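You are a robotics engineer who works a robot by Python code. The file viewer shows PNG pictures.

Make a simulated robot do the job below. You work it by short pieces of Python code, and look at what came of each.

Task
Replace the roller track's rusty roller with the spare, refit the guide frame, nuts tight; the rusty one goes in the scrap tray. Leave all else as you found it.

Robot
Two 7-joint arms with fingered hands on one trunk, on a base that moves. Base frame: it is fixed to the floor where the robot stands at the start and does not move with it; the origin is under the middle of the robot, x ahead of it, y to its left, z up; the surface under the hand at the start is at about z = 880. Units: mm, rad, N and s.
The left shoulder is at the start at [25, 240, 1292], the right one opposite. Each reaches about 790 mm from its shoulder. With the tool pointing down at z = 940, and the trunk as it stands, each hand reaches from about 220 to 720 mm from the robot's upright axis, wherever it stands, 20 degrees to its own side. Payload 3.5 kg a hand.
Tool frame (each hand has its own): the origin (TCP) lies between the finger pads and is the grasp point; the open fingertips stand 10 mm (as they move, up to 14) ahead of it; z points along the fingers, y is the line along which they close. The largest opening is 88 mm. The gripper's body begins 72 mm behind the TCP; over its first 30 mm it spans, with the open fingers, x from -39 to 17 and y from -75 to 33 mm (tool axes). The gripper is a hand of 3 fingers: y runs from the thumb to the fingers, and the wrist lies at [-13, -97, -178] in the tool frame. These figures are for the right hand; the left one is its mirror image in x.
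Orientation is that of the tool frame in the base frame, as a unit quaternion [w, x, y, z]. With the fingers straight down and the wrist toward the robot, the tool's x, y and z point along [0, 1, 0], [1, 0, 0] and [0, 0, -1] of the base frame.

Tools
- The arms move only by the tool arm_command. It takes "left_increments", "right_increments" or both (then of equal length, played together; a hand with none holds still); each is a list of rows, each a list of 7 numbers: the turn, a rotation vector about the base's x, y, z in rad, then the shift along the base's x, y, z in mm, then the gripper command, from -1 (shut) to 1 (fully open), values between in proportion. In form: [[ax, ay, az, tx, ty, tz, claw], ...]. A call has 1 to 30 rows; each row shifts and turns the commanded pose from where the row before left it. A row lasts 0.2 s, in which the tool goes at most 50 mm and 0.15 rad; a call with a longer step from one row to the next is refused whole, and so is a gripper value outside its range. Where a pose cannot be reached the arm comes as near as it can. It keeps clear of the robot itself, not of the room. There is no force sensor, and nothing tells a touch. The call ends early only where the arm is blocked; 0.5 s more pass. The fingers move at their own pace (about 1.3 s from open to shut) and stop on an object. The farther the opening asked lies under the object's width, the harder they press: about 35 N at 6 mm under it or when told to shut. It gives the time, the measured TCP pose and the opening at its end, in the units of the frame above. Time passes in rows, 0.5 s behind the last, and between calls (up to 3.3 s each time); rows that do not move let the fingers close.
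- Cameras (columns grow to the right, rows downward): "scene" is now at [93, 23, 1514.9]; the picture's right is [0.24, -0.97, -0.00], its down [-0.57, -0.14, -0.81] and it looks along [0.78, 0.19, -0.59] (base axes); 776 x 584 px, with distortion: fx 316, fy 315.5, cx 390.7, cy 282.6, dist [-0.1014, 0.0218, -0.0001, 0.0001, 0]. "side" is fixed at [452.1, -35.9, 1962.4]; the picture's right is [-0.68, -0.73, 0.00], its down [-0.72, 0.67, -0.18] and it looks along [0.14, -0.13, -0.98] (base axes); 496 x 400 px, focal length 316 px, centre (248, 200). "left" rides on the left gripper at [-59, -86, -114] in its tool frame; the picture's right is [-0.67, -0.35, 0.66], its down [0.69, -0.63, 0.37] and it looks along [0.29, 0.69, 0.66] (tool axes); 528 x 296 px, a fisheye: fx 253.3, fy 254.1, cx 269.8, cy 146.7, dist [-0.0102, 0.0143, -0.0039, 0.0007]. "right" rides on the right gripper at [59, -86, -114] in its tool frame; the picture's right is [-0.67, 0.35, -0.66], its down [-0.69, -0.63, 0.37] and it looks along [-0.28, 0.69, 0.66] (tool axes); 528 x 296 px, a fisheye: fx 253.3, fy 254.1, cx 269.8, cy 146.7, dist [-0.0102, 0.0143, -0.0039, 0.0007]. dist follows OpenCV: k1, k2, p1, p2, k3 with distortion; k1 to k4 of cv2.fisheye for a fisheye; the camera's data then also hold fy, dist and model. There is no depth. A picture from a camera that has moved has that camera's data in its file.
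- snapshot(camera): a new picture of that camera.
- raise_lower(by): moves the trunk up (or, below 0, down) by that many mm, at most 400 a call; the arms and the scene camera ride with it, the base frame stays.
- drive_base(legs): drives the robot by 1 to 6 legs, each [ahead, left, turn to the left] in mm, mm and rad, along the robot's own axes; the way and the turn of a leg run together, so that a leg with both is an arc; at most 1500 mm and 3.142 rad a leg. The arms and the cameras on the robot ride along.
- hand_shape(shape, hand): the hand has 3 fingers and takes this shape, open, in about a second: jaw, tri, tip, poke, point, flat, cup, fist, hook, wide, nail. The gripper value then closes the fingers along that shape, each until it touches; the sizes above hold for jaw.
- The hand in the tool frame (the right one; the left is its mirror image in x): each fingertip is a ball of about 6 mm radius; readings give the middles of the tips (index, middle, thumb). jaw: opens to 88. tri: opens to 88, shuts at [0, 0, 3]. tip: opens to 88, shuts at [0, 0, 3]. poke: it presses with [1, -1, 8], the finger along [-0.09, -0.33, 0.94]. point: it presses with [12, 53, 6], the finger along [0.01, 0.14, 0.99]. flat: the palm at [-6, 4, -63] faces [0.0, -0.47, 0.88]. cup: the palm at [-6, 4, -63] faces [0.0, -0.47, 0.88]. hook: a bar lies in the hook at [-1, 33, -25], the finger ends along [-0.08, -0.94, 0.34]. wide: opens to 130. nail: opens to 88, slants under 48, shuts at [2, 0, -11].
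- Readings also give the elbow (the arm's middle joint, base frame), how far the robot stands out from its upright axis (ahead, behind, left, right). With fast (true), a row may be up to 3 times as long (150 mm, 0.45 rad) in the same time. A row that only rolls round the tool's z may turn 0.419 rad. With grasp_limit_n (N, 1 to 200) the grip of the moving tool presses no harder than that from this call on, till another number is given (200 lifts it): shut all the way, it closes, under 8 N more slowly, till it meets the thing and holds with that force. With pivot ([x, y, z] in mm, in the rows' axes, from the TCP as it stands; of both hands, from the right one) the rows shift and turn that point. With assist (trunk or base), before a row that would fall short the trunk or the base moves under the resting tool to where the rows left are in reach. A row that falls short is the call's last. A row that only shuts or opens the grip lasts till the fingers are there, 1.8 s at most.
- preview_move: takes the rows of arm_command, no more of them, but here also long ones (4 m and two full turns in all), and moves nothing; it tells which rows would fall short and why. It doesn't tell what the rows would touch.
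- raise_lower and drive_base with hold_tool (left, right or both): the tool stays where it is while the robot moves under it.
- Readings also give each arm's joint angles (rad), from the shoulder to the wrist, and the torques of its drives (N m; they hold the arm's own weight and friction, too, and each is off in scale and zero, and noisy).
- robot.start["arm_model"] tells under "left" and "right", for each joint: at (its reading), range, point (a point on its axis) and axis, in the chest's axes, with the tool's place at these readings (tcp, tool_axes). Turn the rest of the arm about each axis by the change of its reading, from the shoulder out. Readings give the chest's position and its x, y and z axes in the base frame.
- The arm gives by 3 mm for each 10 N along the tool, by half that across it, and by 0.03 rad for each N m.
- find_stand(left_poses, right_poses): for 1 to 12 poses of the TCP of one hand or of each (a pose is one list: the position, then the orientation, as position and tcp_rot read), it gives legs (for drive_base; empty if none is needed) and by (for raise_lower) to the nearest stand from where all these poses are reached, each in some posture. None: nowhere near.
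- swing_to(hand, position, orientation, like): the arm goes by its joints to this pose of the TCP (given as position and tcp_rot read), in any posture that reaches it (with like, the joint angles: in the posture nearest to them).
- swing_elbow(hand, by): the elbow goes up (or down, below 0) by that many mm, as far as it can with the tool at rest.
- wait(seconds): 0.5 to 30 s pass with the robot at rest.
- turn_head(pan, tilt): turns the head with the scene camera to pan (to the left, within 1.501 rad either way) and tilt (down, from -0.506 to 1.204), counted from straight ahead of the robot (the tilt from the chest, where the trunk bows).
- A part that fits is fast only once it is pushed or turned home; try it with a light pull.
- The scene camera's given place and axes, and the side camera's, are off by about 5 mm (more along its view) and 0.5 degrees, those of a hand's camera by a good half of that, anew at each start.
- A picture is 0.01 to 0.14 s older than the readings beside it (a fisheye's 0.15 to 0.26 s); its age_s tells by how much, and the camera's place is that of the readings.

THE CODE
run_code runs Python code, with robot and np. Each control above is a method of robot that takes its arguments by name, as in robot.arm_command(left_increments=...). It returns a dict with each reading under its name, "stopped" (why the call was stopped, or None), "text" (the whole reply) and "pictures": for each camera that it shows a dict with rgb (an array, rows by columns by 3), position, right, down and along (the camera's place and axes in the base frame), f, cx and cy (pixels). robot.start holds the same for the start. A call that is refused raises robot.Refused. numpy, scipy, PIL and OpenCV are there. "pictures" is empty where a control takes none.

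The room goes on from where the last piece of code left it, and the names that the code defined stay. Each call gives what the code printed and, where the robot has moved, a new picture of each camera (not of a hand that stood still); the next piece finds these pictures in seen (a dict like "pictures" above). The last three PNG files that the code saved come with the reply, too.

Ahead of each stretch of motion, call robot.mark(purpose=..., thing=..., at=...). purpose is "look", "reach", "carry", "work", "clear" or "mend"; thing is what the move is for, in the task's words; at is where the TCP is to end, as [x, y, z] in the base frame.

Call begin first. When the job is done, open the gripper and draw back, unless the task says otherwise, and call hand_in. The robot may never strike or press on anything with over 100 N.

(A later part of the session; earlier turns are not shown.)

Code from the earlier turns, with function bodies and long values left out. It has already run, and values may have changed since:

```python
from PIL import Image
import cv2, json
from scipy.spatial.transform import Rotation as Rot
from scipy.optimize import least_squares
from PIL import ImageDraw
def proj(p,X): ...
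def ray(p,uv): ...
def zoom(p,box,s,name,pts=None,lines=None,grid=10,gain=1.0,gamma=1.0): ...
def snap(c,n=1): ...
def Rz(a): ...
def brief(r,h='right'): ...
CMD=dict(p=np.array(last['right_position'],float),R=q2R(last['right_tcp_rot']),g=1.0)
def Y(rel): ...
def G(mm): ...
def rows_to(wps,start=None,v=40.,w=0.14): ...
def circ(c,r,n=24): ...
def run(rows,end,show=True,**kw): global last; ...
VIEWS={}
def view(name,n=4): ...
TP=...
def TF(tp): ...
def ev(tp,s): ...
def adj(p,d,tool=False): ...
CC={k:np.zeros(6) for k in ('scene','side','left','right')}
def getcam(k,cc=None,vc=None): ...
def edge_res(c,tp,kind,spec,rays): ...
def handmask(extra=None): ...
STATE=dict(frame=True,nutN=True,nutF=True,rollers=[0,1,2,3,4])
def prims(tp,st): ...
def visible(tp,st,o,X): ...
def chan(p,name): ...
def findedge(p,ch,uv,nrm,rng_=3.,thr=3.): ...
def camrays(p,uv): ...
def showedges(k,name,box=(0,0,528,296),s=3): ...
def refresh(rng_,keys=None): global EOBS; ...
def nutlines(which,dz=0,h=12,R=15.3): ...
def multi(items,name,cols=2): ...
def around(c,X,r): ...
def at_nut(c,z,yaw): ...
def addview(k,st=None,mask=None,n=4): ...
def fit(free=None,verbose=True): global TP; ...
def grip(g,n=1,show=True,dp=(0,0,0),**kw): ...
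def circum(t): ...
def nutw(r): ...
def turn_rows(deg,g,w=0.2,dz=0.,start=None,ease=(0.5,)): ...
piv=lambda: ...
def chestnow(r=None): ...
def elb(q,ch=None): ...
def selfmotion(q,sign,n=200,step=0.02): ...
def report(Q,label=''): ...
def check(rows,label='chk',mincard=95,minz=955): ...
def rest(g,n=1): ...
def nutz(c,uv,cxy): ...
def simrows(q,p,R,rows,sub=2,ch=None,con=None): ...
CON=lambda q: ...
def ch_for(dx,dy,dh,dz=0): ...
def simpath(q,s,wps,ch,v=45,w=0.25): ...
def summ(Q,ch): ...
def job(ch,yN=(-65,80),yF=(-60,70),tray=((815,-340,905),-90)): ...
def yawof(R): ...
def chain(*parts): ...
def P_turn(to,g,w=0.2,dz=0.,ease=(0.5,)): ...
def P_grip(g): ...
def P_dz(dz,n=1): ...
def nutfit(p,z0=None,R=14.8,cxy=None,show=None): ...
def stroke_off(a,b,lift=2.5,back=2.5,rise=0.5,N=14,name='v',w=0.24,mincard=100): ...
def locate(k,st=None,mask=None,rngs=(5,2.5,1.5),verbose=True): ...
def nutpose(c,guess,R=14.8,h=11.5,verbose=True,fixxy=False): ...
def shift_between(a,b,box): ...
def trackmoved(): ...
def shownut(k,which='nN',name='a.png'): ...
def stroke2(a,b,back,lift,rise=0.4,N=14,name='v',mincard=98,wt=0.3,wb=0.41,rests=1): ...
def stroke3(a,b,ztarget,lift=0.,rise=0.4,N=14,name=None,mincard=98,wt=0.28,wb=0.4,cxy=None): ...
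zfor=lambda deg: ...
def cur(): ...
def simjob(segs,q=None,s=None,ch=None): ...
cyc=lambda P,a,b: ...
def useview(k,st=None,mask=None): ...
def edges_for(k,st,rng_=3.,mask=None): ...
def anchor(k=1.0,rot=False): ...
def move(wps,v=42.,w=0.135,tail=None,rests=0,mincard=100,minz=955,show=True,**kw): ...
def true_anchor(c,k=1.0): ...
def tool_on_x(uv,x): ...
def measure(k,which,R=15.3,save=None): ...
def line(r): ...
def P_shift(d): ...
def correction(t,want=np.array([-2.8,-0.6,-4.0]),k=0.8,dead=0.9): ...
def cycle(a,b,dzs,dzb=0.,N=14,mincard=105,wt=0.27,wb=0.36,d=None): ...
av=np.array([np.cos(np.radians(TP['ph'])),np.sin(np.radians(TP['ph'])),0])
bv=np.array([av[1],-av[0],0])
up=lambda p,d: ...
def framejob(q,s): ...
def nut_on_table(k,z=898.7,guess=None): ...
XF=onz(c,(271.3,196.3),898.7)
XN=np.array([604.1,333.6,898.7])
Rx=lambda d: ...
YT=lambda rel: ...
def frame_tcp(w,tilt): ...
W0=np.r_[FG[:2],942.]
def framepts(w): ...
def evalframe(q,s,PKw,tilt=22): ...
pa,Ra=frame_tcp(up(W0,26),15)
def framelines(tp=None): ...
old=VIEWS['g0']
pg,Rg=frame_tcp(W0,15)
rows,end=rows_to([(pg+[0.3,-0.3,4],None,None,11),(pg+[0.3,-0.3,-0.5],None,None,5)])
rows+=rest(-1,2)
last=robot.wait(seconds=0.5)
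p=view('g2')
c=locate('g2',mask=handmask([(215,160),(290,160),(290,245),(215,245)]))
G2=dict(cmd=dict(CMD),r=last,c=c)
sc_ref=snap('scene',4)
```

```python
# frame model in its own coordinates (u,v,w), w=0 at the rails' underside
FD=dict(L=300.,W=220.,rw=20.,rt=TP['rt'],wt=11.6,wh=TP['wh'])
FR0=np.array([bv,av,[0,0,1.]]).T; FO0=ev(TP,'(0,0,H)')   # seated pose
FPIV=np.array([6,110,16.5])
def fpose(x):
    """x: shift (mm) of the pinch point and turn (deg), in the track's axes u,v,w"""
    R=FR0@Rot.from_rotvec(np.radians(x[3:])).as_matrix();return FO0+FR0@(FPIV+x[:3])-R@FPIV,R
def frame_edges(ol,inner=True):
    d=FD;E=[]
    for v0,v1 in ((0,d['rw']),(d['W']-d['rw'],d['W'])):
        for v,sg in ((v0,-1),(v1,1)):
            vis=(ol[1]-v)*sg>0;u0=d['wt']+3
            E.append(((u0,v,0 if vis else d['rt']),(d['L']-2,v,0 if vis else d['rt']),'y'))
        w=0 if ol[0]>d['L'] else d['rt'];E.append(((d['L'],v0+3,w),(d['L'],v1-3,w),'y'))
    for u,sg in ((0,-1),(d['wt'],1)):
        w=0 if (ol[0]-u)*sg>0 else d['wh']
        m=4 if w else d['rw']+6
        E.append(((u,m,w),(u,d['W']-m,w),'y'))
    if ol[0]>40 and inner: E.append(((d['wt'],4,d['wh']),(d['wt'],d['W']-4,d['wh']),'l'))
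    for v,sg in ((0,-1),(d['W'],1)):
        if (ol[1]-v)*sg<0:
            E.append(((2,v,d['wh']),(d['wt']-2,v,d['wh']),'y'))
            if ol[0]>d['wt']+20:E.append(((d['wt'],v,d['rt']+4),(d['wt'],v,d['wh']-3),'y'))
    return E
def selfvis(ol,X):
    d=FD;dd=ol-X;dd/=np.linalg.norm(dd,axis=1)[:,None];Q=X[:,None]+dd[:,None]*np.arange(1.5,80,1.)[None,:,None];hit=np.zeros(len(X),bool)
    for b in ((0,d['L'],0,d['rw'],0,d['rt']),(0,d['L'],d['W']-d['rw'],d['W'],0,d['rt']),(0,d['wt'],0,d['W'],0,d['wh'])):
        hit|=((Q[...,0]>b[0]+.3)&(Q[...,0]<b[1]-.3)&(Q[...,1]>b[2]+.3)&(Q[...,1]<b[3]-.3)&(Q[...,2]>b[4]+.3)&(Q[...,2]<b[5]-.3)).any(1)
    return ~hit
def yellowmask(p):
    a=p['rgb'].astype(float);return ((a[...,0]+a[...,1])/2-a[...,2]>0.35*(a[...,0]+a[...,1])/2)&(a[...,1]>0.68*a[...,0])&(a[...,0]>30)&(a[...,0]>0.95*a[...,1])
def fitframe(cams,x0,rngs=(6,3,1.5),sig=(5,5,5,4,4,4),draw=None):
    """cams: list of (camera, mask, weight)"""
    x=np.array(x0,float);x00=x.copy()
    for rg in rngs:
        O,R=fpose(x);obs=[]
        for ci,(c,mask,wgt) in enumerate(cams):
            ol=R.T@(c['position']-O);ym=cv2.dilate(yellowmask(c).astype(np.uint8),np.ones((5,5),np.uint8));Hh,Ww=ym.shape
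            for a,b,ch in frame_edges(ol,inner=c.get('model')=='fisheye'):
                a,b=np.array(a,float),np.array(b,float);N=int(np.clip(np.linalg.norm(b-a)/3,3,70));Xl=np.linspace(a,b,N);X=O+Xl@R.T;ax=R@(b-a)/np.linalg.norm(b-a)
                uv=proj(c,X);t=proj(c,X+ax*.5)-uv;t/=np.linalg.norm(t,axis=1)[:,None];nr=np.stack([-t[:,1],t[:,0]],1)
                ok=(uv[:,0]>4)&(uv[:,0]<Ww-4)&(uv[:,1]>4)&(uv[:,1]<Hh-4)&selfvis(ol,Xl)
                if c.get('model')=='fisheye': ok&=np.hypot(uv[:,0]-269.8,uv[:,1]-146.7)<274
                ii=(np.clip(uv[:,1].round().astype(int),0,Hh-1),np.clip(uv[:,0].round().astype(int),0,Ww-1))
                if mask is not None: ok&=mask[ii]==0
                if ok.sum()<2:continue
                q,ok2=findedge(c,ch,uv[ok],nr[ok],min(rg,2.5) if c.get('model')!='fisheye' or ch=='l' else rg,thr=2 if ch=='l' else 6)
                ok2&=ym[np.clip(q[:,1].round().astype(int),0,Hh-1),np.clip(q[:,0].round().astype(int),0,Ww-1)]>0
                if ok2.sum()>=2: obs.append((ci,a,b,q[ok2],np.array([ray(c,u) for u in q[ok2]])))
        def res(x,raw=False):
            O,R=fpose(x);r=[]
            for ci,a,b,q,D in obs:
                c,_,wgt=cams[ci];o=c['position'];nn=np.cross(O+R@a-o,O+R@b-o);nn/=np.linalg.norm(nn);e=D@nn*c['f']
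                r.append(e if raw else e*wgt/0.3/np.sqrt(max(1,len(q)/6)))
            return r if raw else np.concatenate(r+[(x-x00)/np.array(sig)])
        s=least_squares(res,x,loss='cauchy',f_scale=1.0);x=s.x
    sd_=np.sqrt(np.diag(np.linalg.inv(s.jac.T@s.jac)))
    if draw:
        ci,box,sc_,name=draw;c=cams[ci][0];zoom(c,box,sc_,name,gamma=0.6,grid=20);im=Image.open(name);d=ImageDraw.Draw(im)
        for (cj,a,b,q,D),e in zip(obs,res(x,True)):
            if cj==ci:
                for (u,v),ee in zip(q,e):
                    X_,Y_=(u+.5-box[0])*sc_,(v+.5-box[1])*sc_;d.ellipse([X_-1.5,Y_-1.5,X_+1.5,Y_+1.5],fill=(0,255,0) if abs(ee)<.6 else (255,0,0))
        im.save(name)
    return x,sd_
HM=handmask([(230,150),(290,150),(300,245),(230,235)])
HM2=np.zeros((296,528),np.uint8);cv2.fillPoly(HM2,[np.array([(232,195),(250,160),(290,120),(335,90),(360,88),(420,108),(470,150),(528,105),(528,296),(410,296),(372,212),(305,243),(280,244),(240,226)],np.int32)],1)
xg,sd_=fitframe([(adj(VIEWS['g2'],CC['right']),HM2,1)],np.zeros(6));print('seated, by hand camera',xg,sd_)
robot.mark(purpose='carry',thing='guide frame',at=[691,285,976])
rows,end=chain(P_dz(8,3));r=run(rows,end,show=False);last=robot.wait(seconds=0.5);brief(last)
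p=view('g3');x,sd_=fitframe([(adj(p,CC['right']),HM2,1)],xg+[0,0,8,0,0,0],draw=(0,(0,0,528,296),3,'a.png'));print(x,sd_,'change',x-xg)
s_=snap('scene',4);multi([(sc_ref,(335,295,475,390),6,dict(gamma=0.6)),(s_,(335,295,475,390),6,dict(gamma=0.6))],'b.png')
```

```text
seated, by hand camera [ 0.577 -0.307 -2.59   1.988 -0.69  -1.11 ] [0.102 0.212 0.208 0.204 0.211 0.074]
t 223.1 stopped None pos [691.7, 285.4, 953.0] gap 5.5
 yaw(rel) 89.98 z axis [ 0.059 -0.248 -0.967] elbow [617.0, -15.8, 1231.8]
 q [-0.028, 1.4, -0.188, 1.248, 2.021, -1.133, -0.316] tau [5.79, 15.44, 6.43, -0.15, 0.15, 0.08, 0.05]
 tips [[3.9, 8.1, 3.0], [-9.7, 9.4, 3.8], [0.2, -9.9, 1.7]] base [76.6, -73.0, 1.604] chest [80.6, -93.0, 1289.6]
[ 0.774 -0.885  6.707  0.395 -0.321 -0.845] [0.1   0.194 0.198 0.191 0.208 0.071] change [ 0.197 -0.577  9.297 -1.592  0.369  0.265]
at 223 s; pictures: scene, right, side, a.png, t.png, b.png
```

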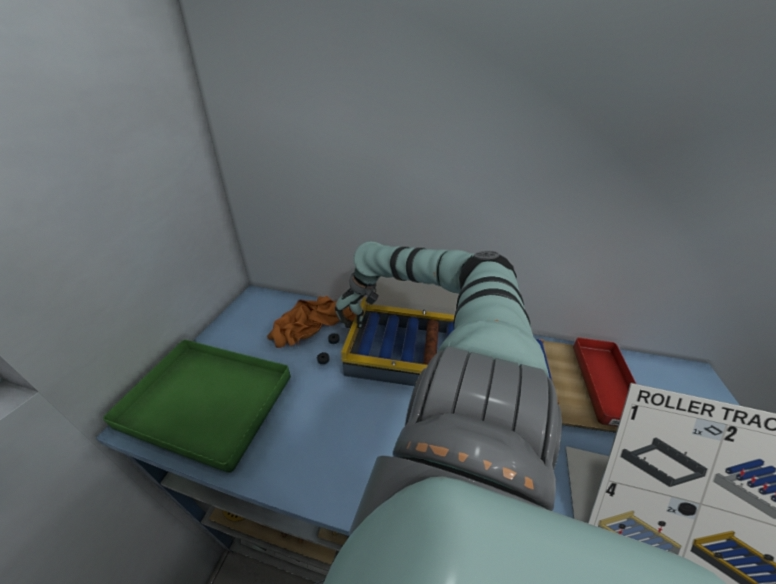

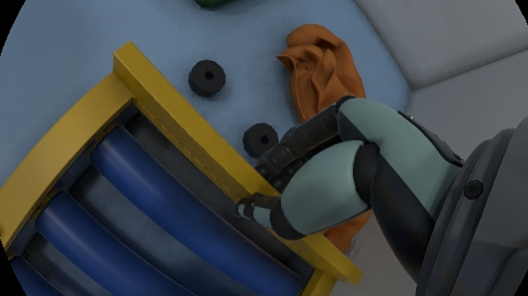

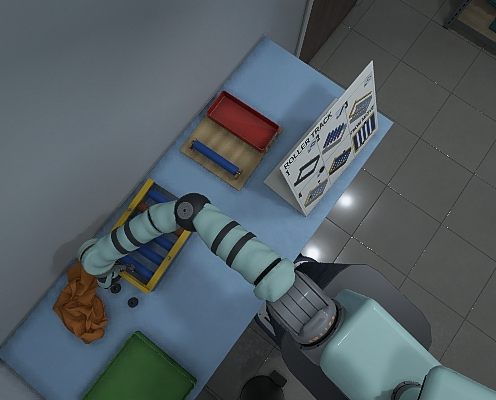

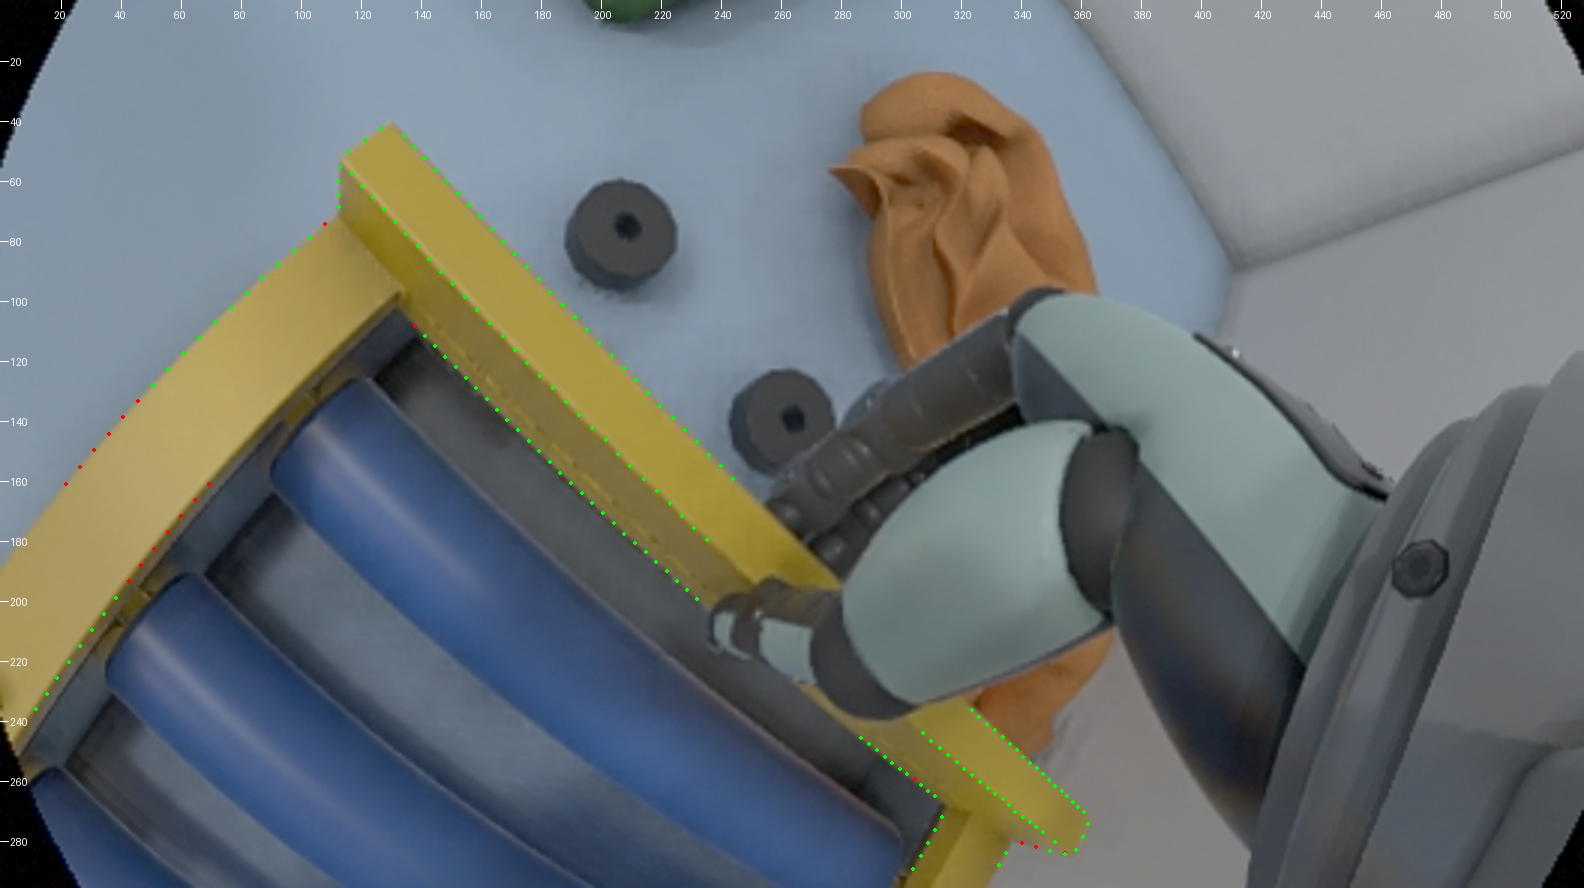

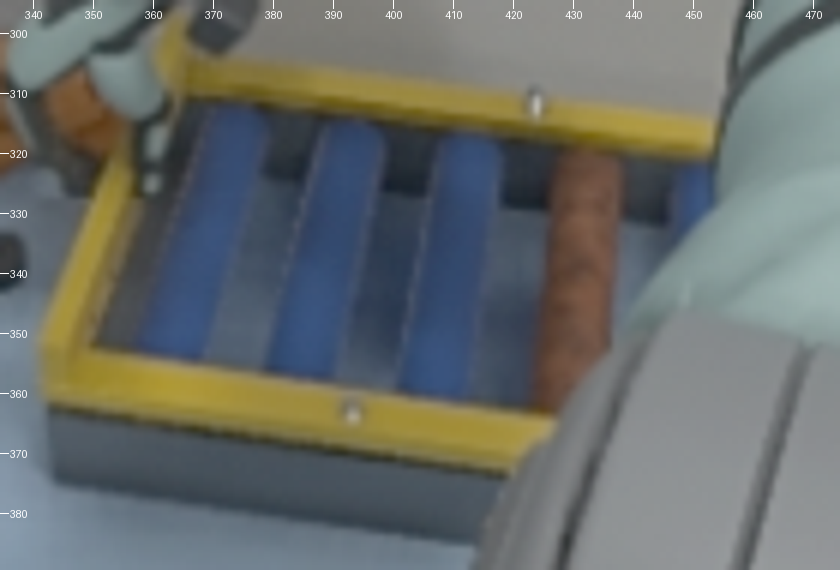

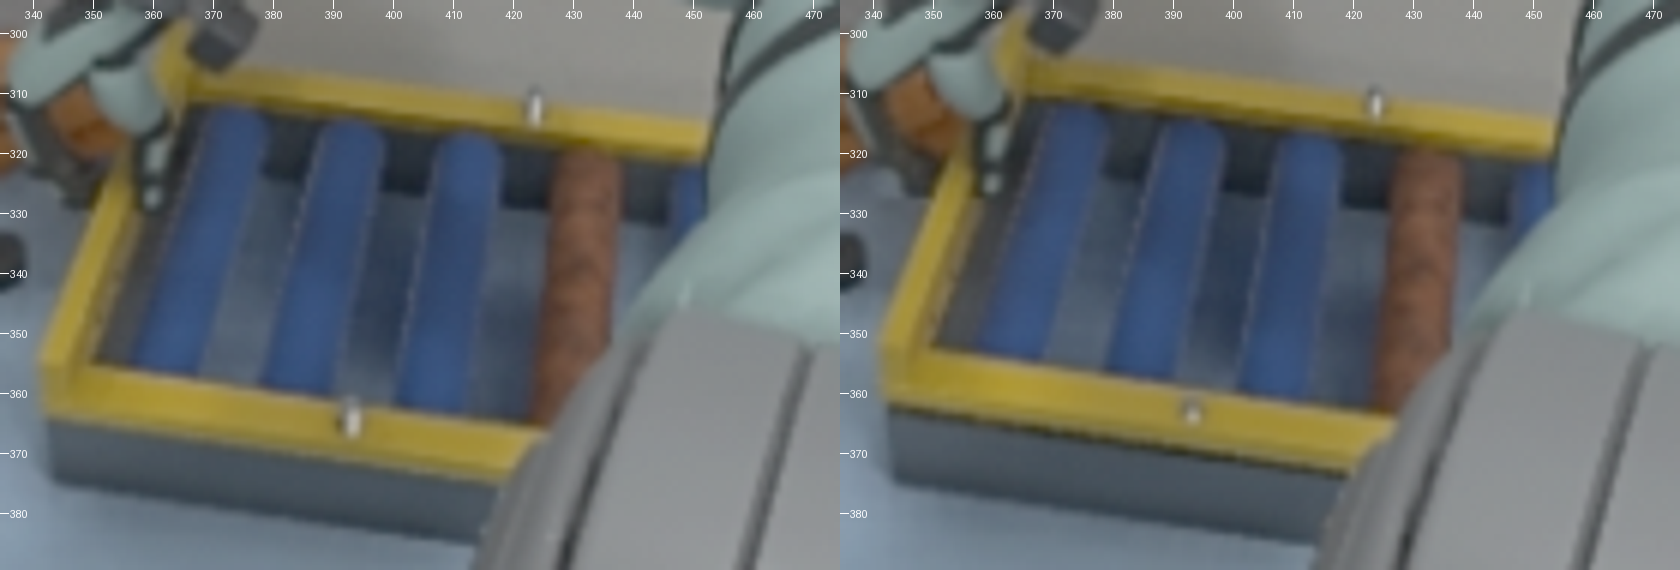

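```python
rows,end=chain(P_dz(10,3));r=run(rows,end,show=False);last=robot.wait(seconds=0.5);brief(last)
p=view('g4');x,sd_=fitframe([(adj(p,CC['right']),HM2,1)],x+[0,0,10,0,0,0],draw=(0,(0,0,528,296),3,'a.png'));print(x,sd_,'change',x-xg)
s_=snap('scene',4);multi([(sc_ref,(335,295,475,390),6,dict(gamma=0.6)),(s_,(335,295,475,390),6,dict(gamma=0.6))],'b.png')
```

```text
t 224.5 stopped None pos [691.6, 286.0, 961.7] gap 5.5
 yaw(rel) 89.98 z axis [ 0.059 -0.248 -0.967] elbow [615.3, -16.9, 1237.3]
 q [-0.042, 1.422, -0.175, 1.264, 2.04, -1.141, -0.305] tau [5.27, 14.98, 6.52, -0.41, 0.15, 0.09, 0.02]
 tips [[3.9, 8.1, 3.0], [-9.7, 9.4, 3.8], [0.2, -9.9, 1.7]] base [76.6, -73.0, 1.604] chest [80.7, -92.9, 1289.6]
[ 1.619 -1.36  14.781  0.237 -0.15  -0.851] [0.102 0.191 0.208 0.19  0.209 0.069] change [ 1.041 -1.053 17.371 -1.751  0.54   0.258]
at 225 s; pictures: scene, right, side, a.png, t.png, b.png
```

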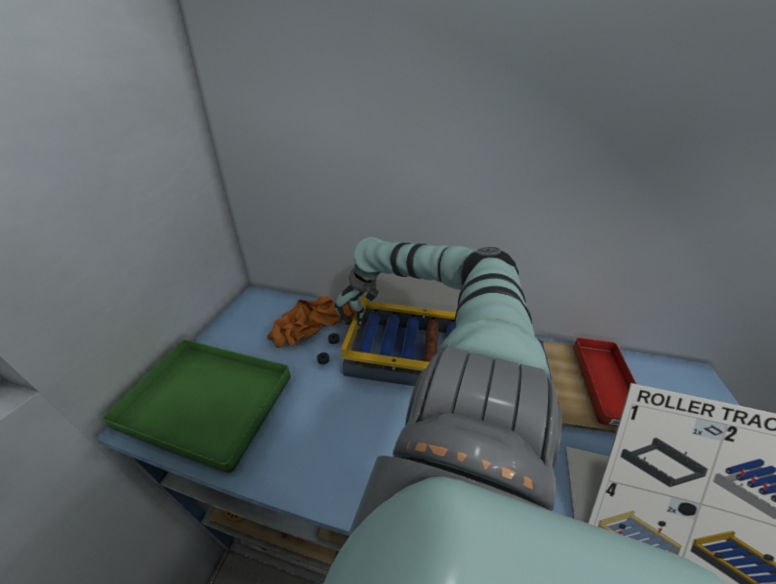

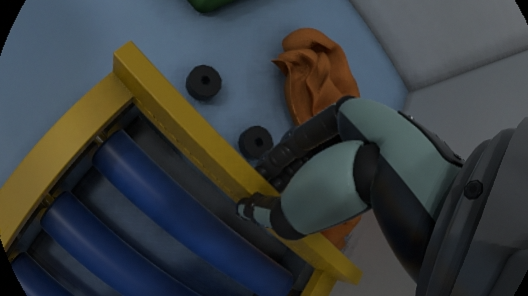

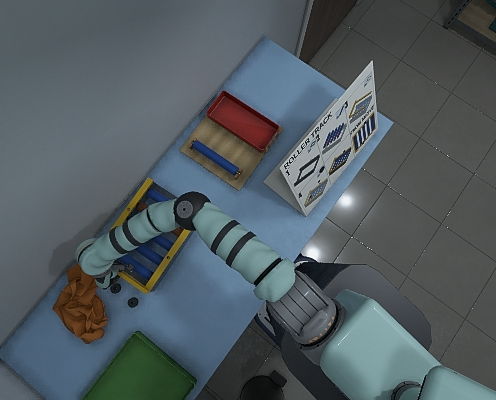

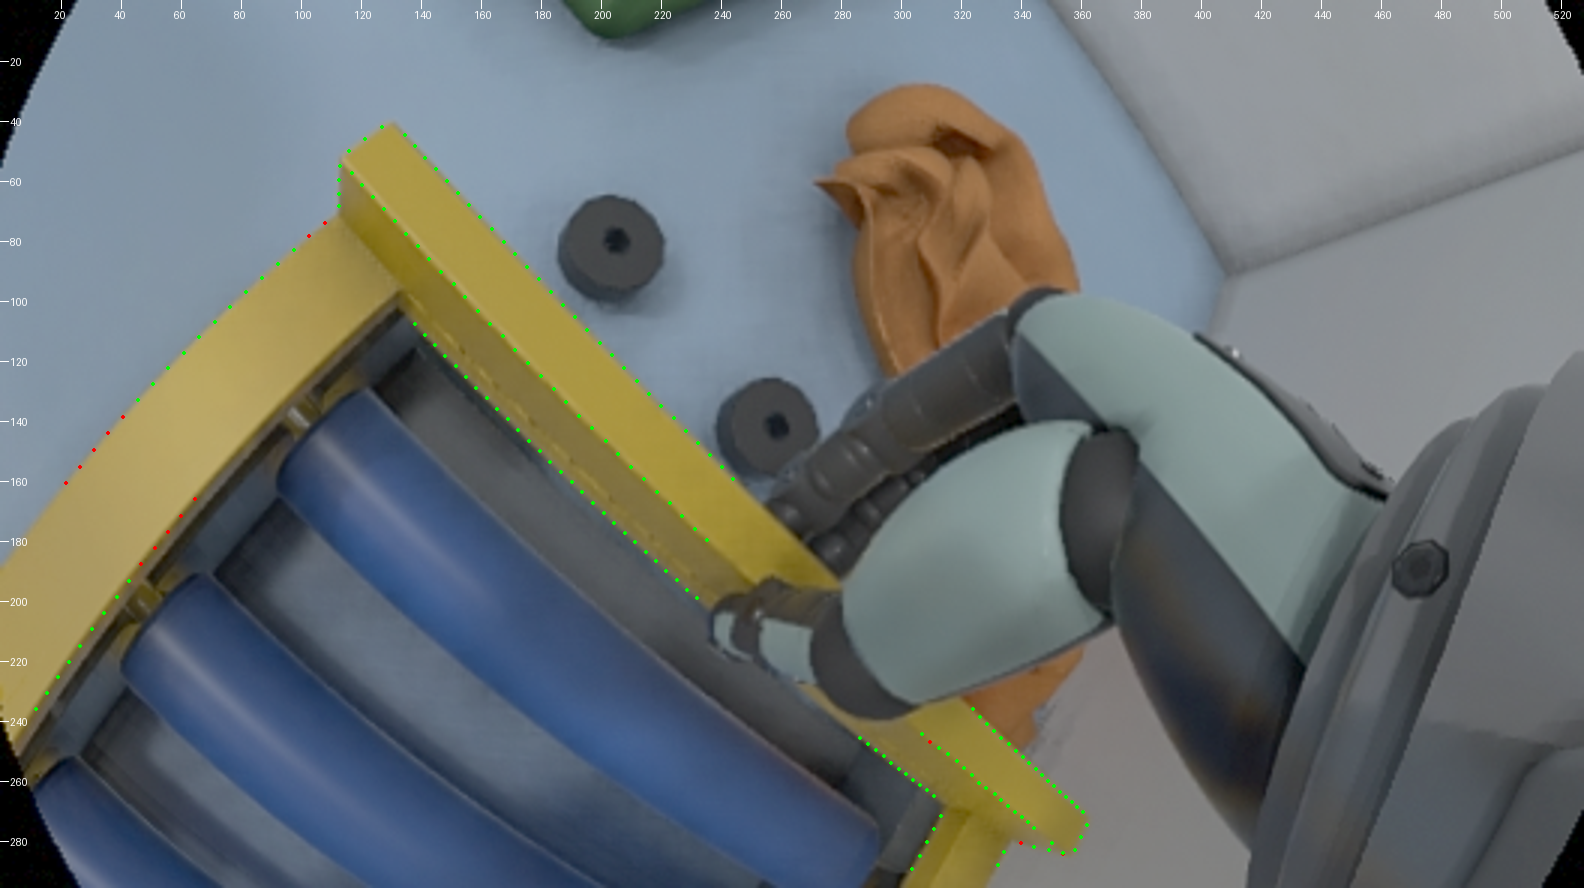

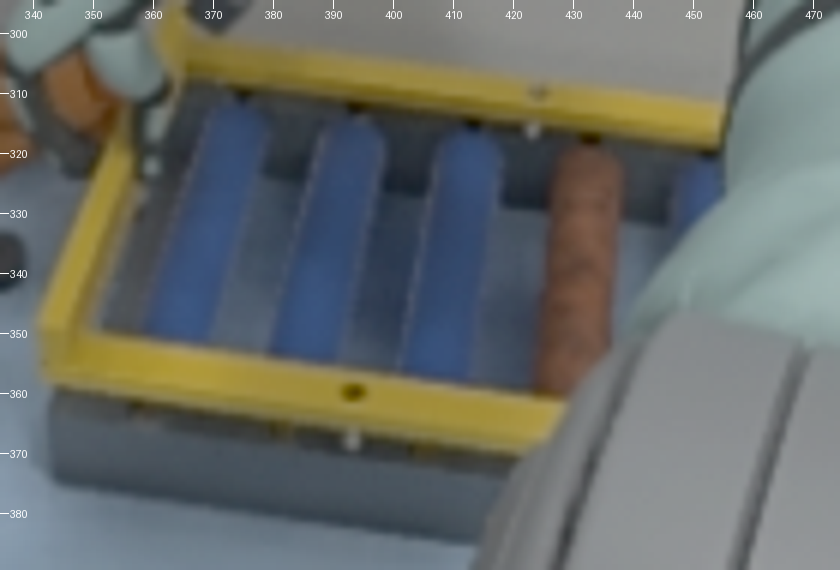

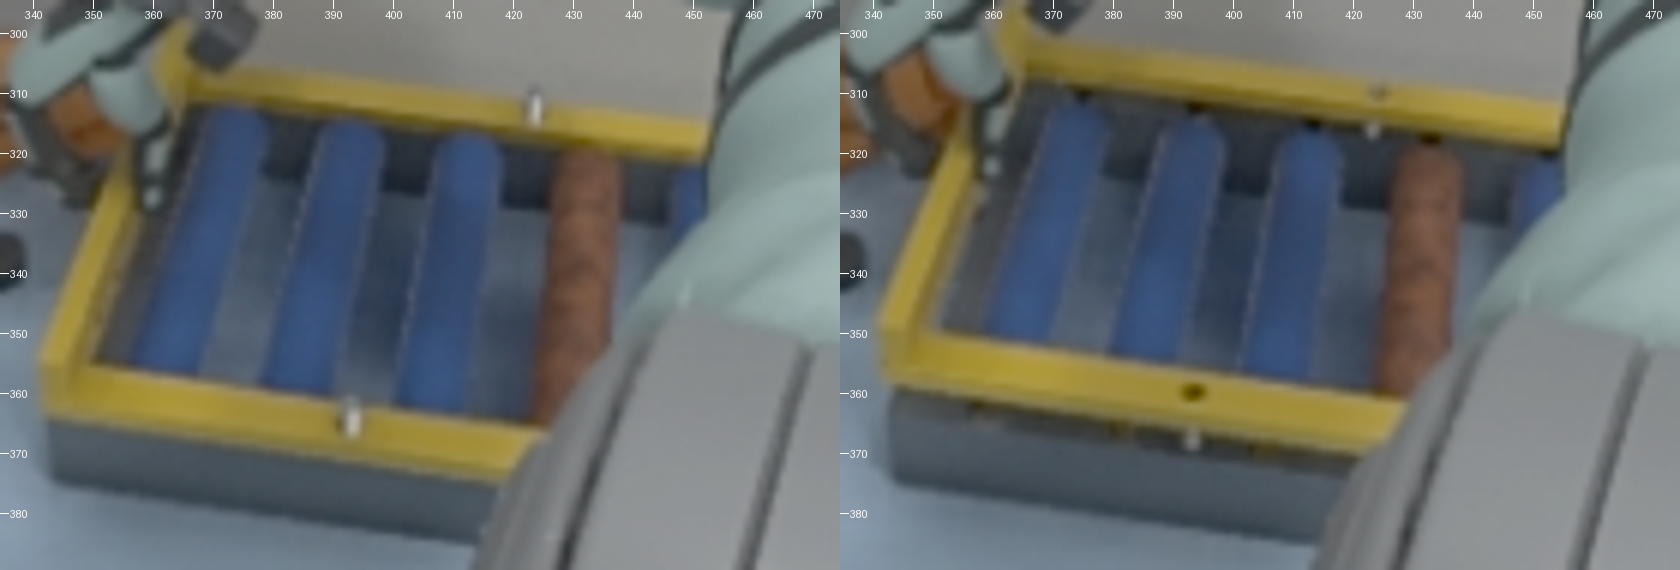

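```python
G4=dict(cmd=dict(CMD),r=last,sc=snap('scene',8),sd=snap('side',8),x=x.copy());view('g4',8)
rows,end=chain(P_dz(8,2),P_dz(14,2));r=run(rows,end,show=False);last=robot.wait(seconds=0.5);brief(last)
p=view('g5',6);x,sd_=fitframe([(adj(p,CC['right']),HM2,1)],x+[0,0,22,0,0,0],draw=(0,(0,0,528,296),3,'a.png'));print(x,sd_,'change',x-xg)
G5=dict(cmd=dict(CMD),r=last,sc=snap('scene',8),sd=snap('side',8),x=x.copy())
multi([(G5['sc'],(335,285,475,390),6,dict(gamma=0.6)),(G5['sd'],(85,170,215,300),6,dict(gamma=0.6))],'b.png')
```

```text
t 226.3 stopped None pos [691.7, 285.2, 984.0] gap 5.5
 yaw(rel) 89.86 z axis [ 0.059 -0.249 -0.967] elbow [620.4, -17.7, 1254.5]
 q [-0.068, 1.473, -0.145, 1.297, 2.08, -1.161, -0.278] tau [5.24, 15.04, 6.75, -0.5, 0.14, 0.14, 0.03]
 tips [[3.9, 8.1, 3.0], [-9.7, 9.4, 3.8], [-0.4, -10.6, 1.9]] base [76.6, -73.0, 1.604] chest [80.6, -93.0, 1289.6]
[ 0.79  -0.87  38.695  0.926  0.021 -2.151] [0.104 0.208 0.201 0.201 0.205 0.074] change [ 0.212 -0.562 41.285 -1.062  0.711 -1.041]
at 226 s; pictures: scene, right, side, a.png, t.png, b.png
```

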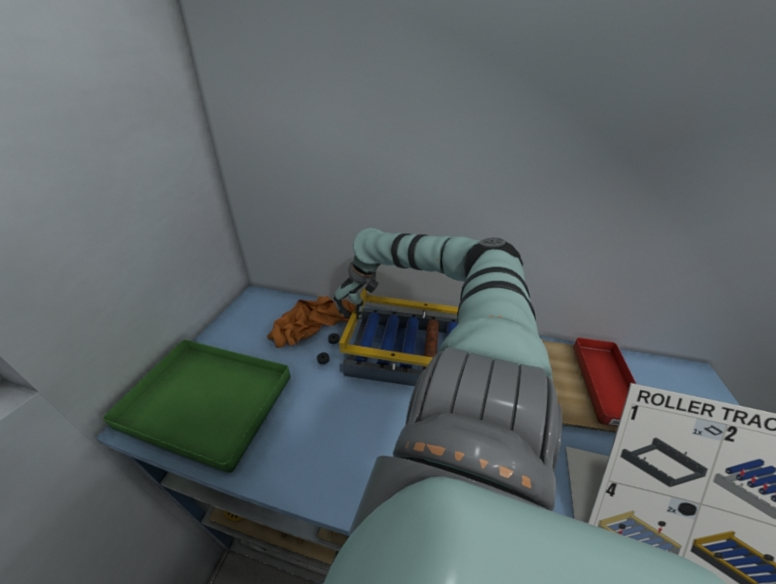

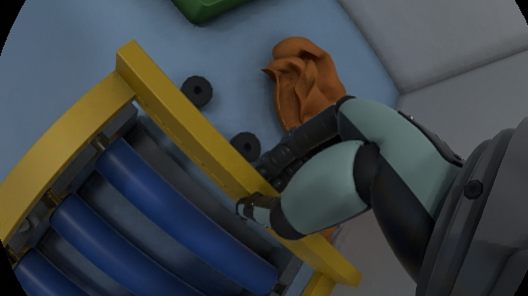

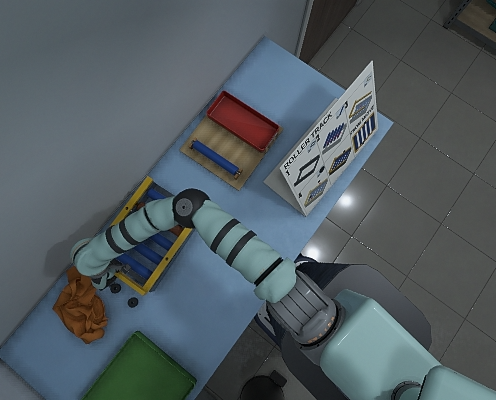

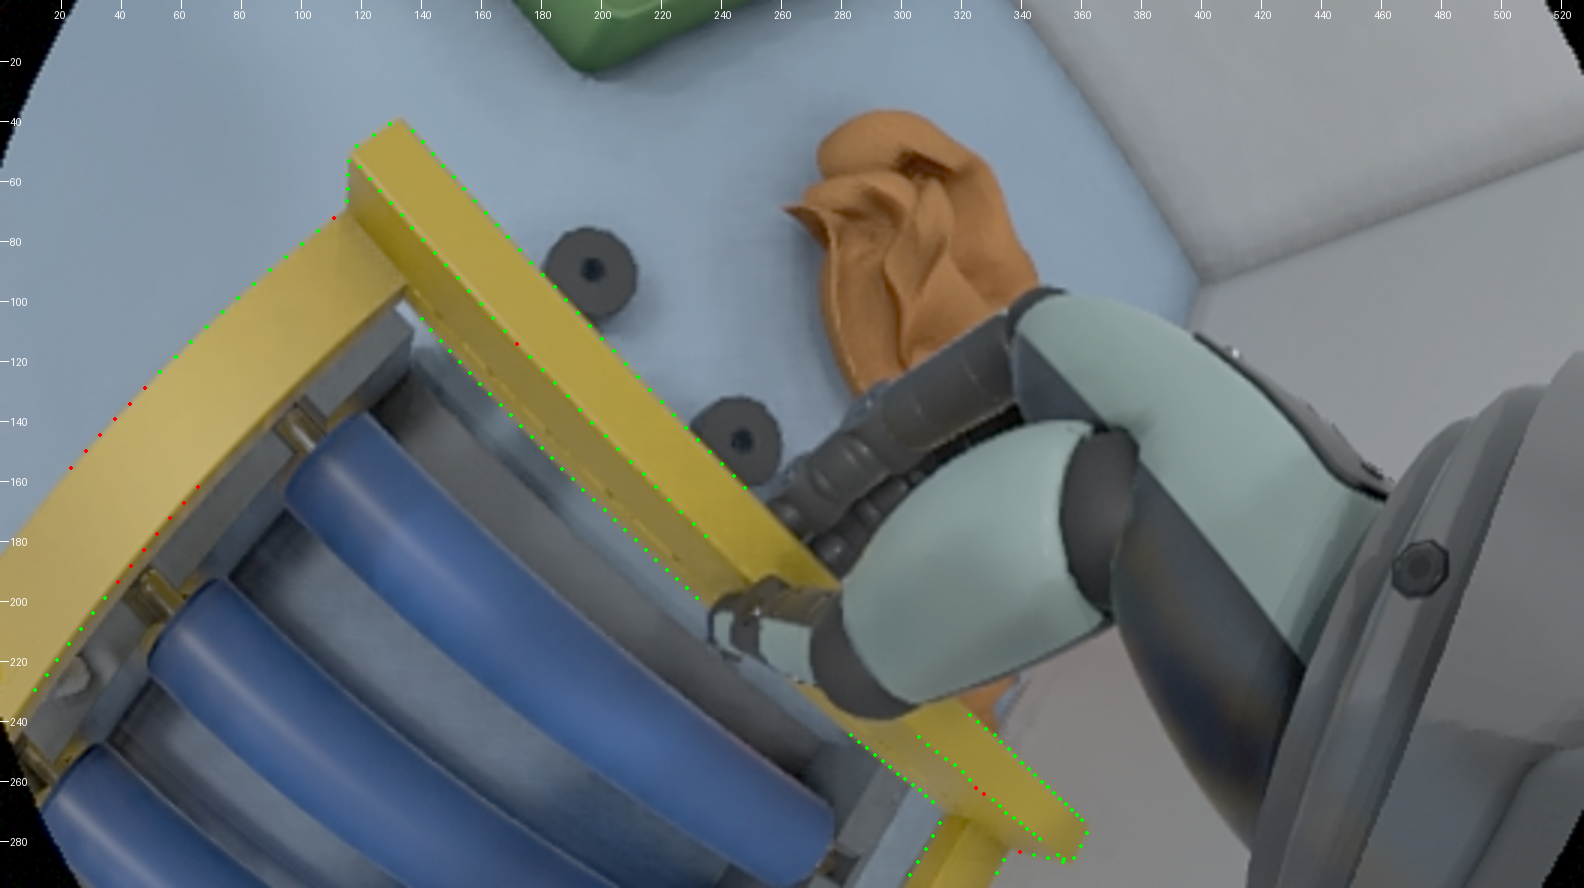

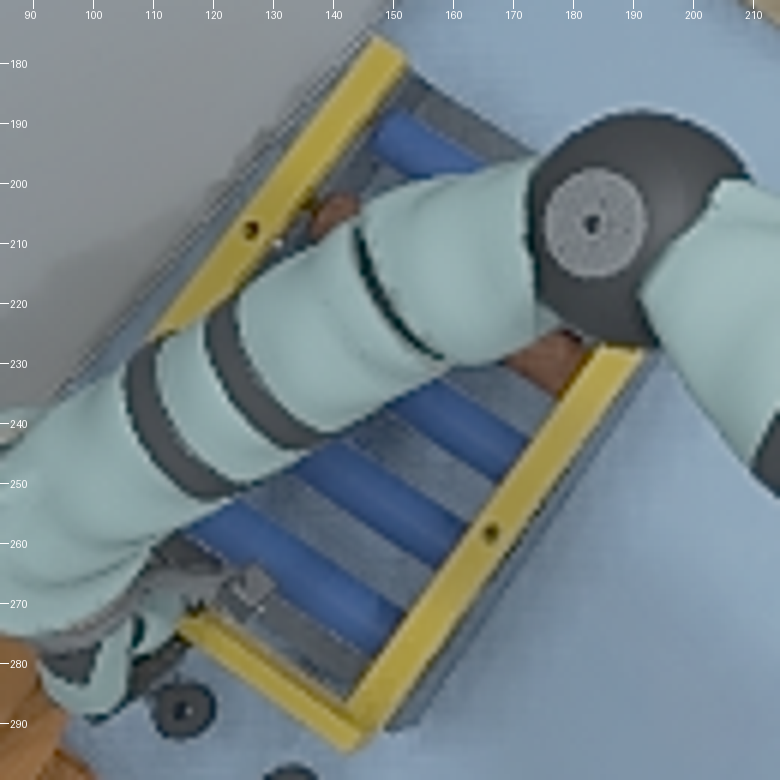

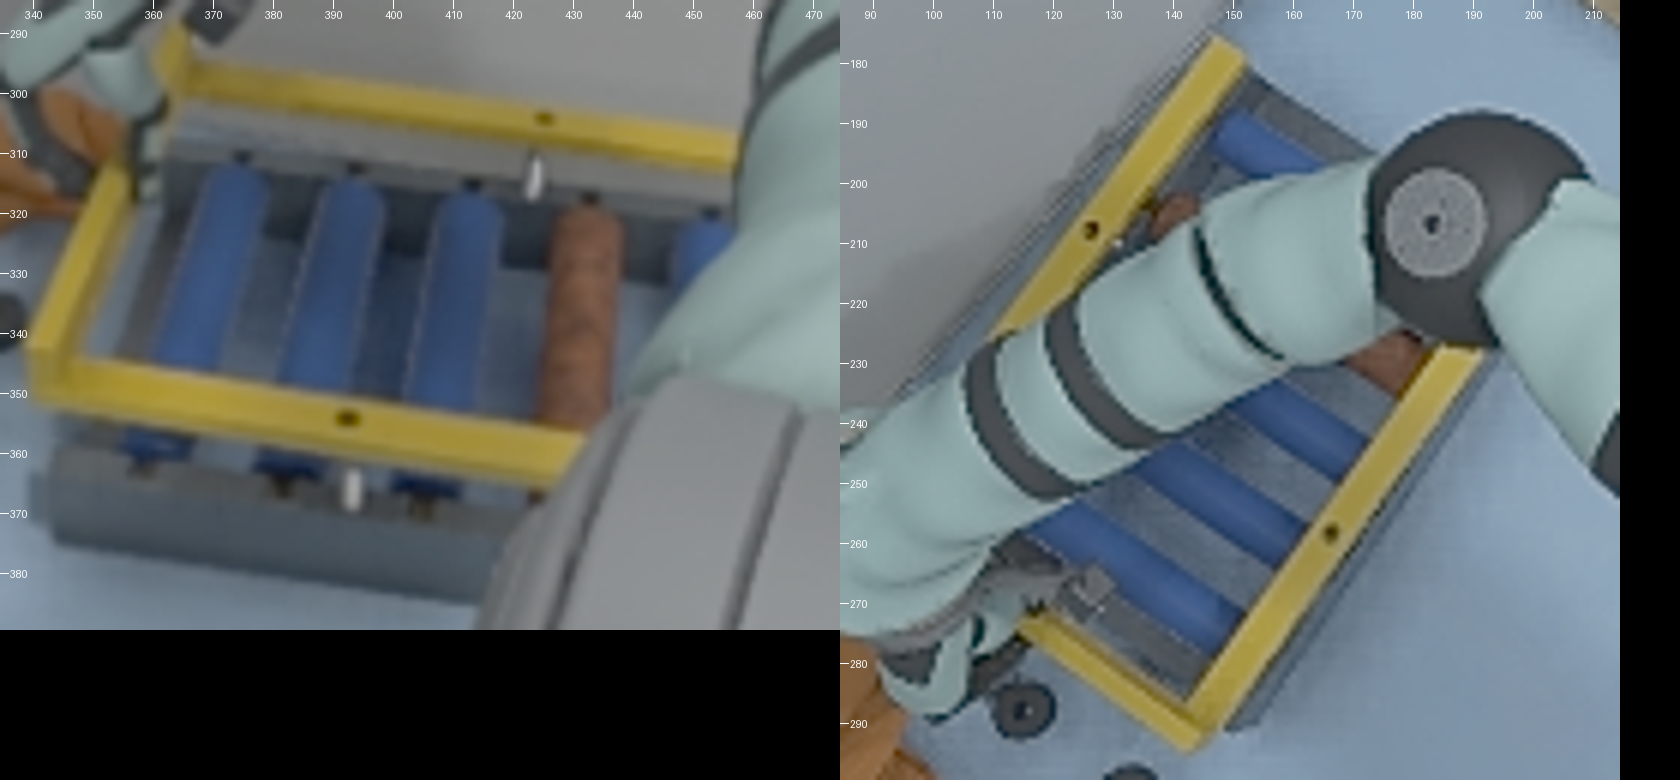

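```python
p0=CMD['p'].copy();SH=-272*av-55*bv
PKp=G2['cmd']['p']+SH+[0,0,-44.5]
robot.mark(purpose='carry',thing='guide frame',at=[float(v) for v in PKp])
r=move([(p0+0.45*SH+[0,0,3],None,None),(p0+0.93*SH,None,None),(p0+SH+[0,0,-30],None,None),(PKp+[0,0,14],None,None)],v=27,tail=[(PKp+[0,0,4],None,None,5)],show=False)
last=robot.wait(seconds=0.5);brief(last)
p=view('g6');x,sd_=fitframe([(adj(p,CC['right']),HM2,1)],x+[-55,-272,-80,0,0,0],draw=(0,(0,0,528,296),2,'a.png'));print(x,sd_,'change',x-xg)
```

```text
chk card 266 elbow zmin 1177 elbow0 [ 621.  -25. 1260.] elbow1 [ 598.    0. 1178.] limit margin j4 0.34
t 230.2 stopped None pos [415.1, 271.0, 903.9] gap 5.5
 yaw(rel) 89.86 z axis [ 0.059 -0.249 -0.967] elbow [594.7, 0.9, 1182.5]
 q [0.087, 1.253, -0.534, 2.058, 1.176, -1.161, 0.853] tau [5.82, 9.65, 6.06, 2.07, 0.08, 0.18, 0.01]
 tips [[3.9, 8.1, 3.0], [-8.6, 8.1, 2.7], [0.7, -10.9, 2.2]] base [76.6, -73.0, 1.604] chest [79.2, -91.7, 1288.7]
[ -54.191 -273.91   -41.488    1.696    0.197   -2.795] [0.11  0.224 0.214 0.207 0.205 0.074] change [ -54.768 -273.603  -38.898   -0.291    0.887   -1.686]
at 230 s; pictures: scene, right, side, a.png
```

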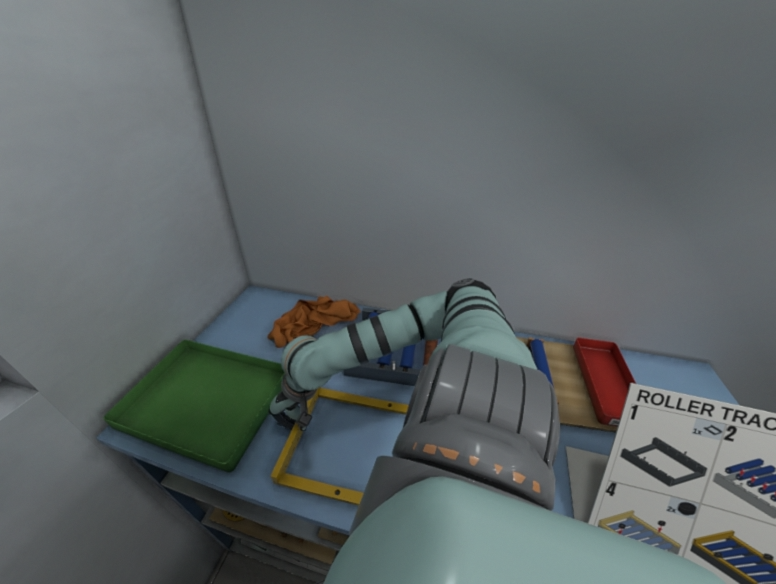

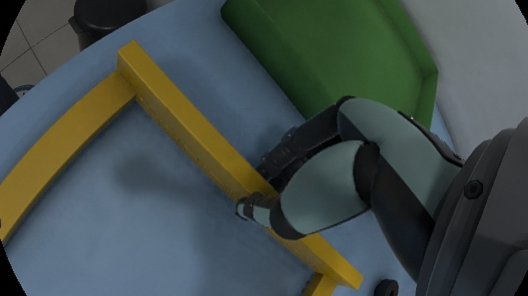

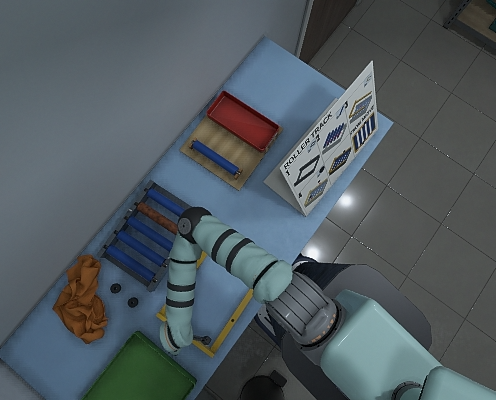

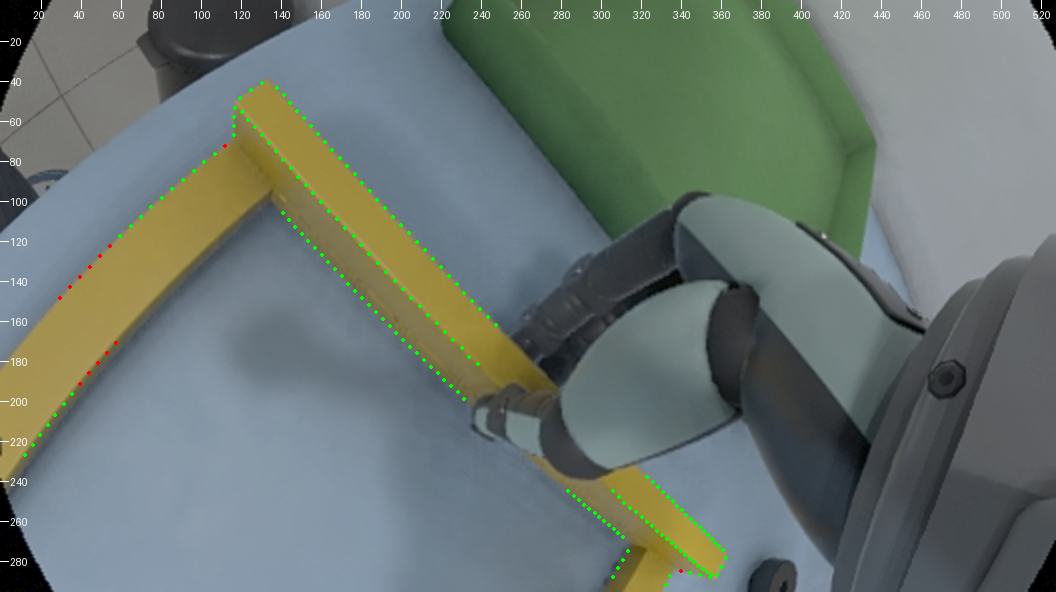

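```python
rows,end=chain(P_dz(-6,2));r=run(rows,end,show=False)
robot.mark(purpose='clear',thing='guide frame',at=[415,271,950])
rows,end=chain(P_grip(G(40)));r=run(rows,end)
GP=dict(cmd=dict(CMD),r=last);p=view('g7',6);x,sd_=fitframe([(adj(p,CC['right']),handmask(),1)],x+[0,0,-6,0,0,0]);print(x,sd_,'change',x-xg);GP['x']=x.copy()
RU=ev(TP,'(r0+3*rp,W/2,rz)');print('rusty',RU)
sdc=getcam('sd0');scc=getcam('sc2')
multi([(sdc,(180,125,255,190),9,dict(gamma=0.7)),(getcam('sc1'),(315,290,385,360),9,dict(gamma=0.7)),(scc,(505,325,575,415),7,dict(gamma=0.7)),(getcam('sc0'),(500,292,560,367),8,dict(gamma=0.7))],'a.png')
```

```text
t 232.8 stopped None pos [412.8, 273.0, 897.4] gap 40.6
 yaw(rel) 89.86 z axis [ 0.059 -0.249 -0.967] elbow [594.1, 1.9, 1183.6]
 q [0.087, 1.234, -0.545, 2.039, 1.161, -1.154, 0.843] tau [5.23, 8.99, 5.61, 1.79, -0.02, 0.21, -0.02]
 tips [[4.1, 26.6, 3.0], [-9.0, 25.8, 2.6], [-0.4, -27.2, 1.9]] base [76.6, -73.0, 1.604] chest [79.0, -91.9, 1288.7]
 cmd [414.092 271.622 897.608] err [-1.292  1.378 -0.208] [0.146 0.254 0.026]
[ -53.134 -274.316  -46.953    1.842   -0.853   -2.498] [0.112 0.216 0.221 0.198 0.203 0.07 ] change [ -53.712 -274.009  -44.363   -0.146   -0.164   -1.388]
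rusty [741.212  88.685 912.277]
at 233 s; pictures: scene, right, side, t.png, a.png
```

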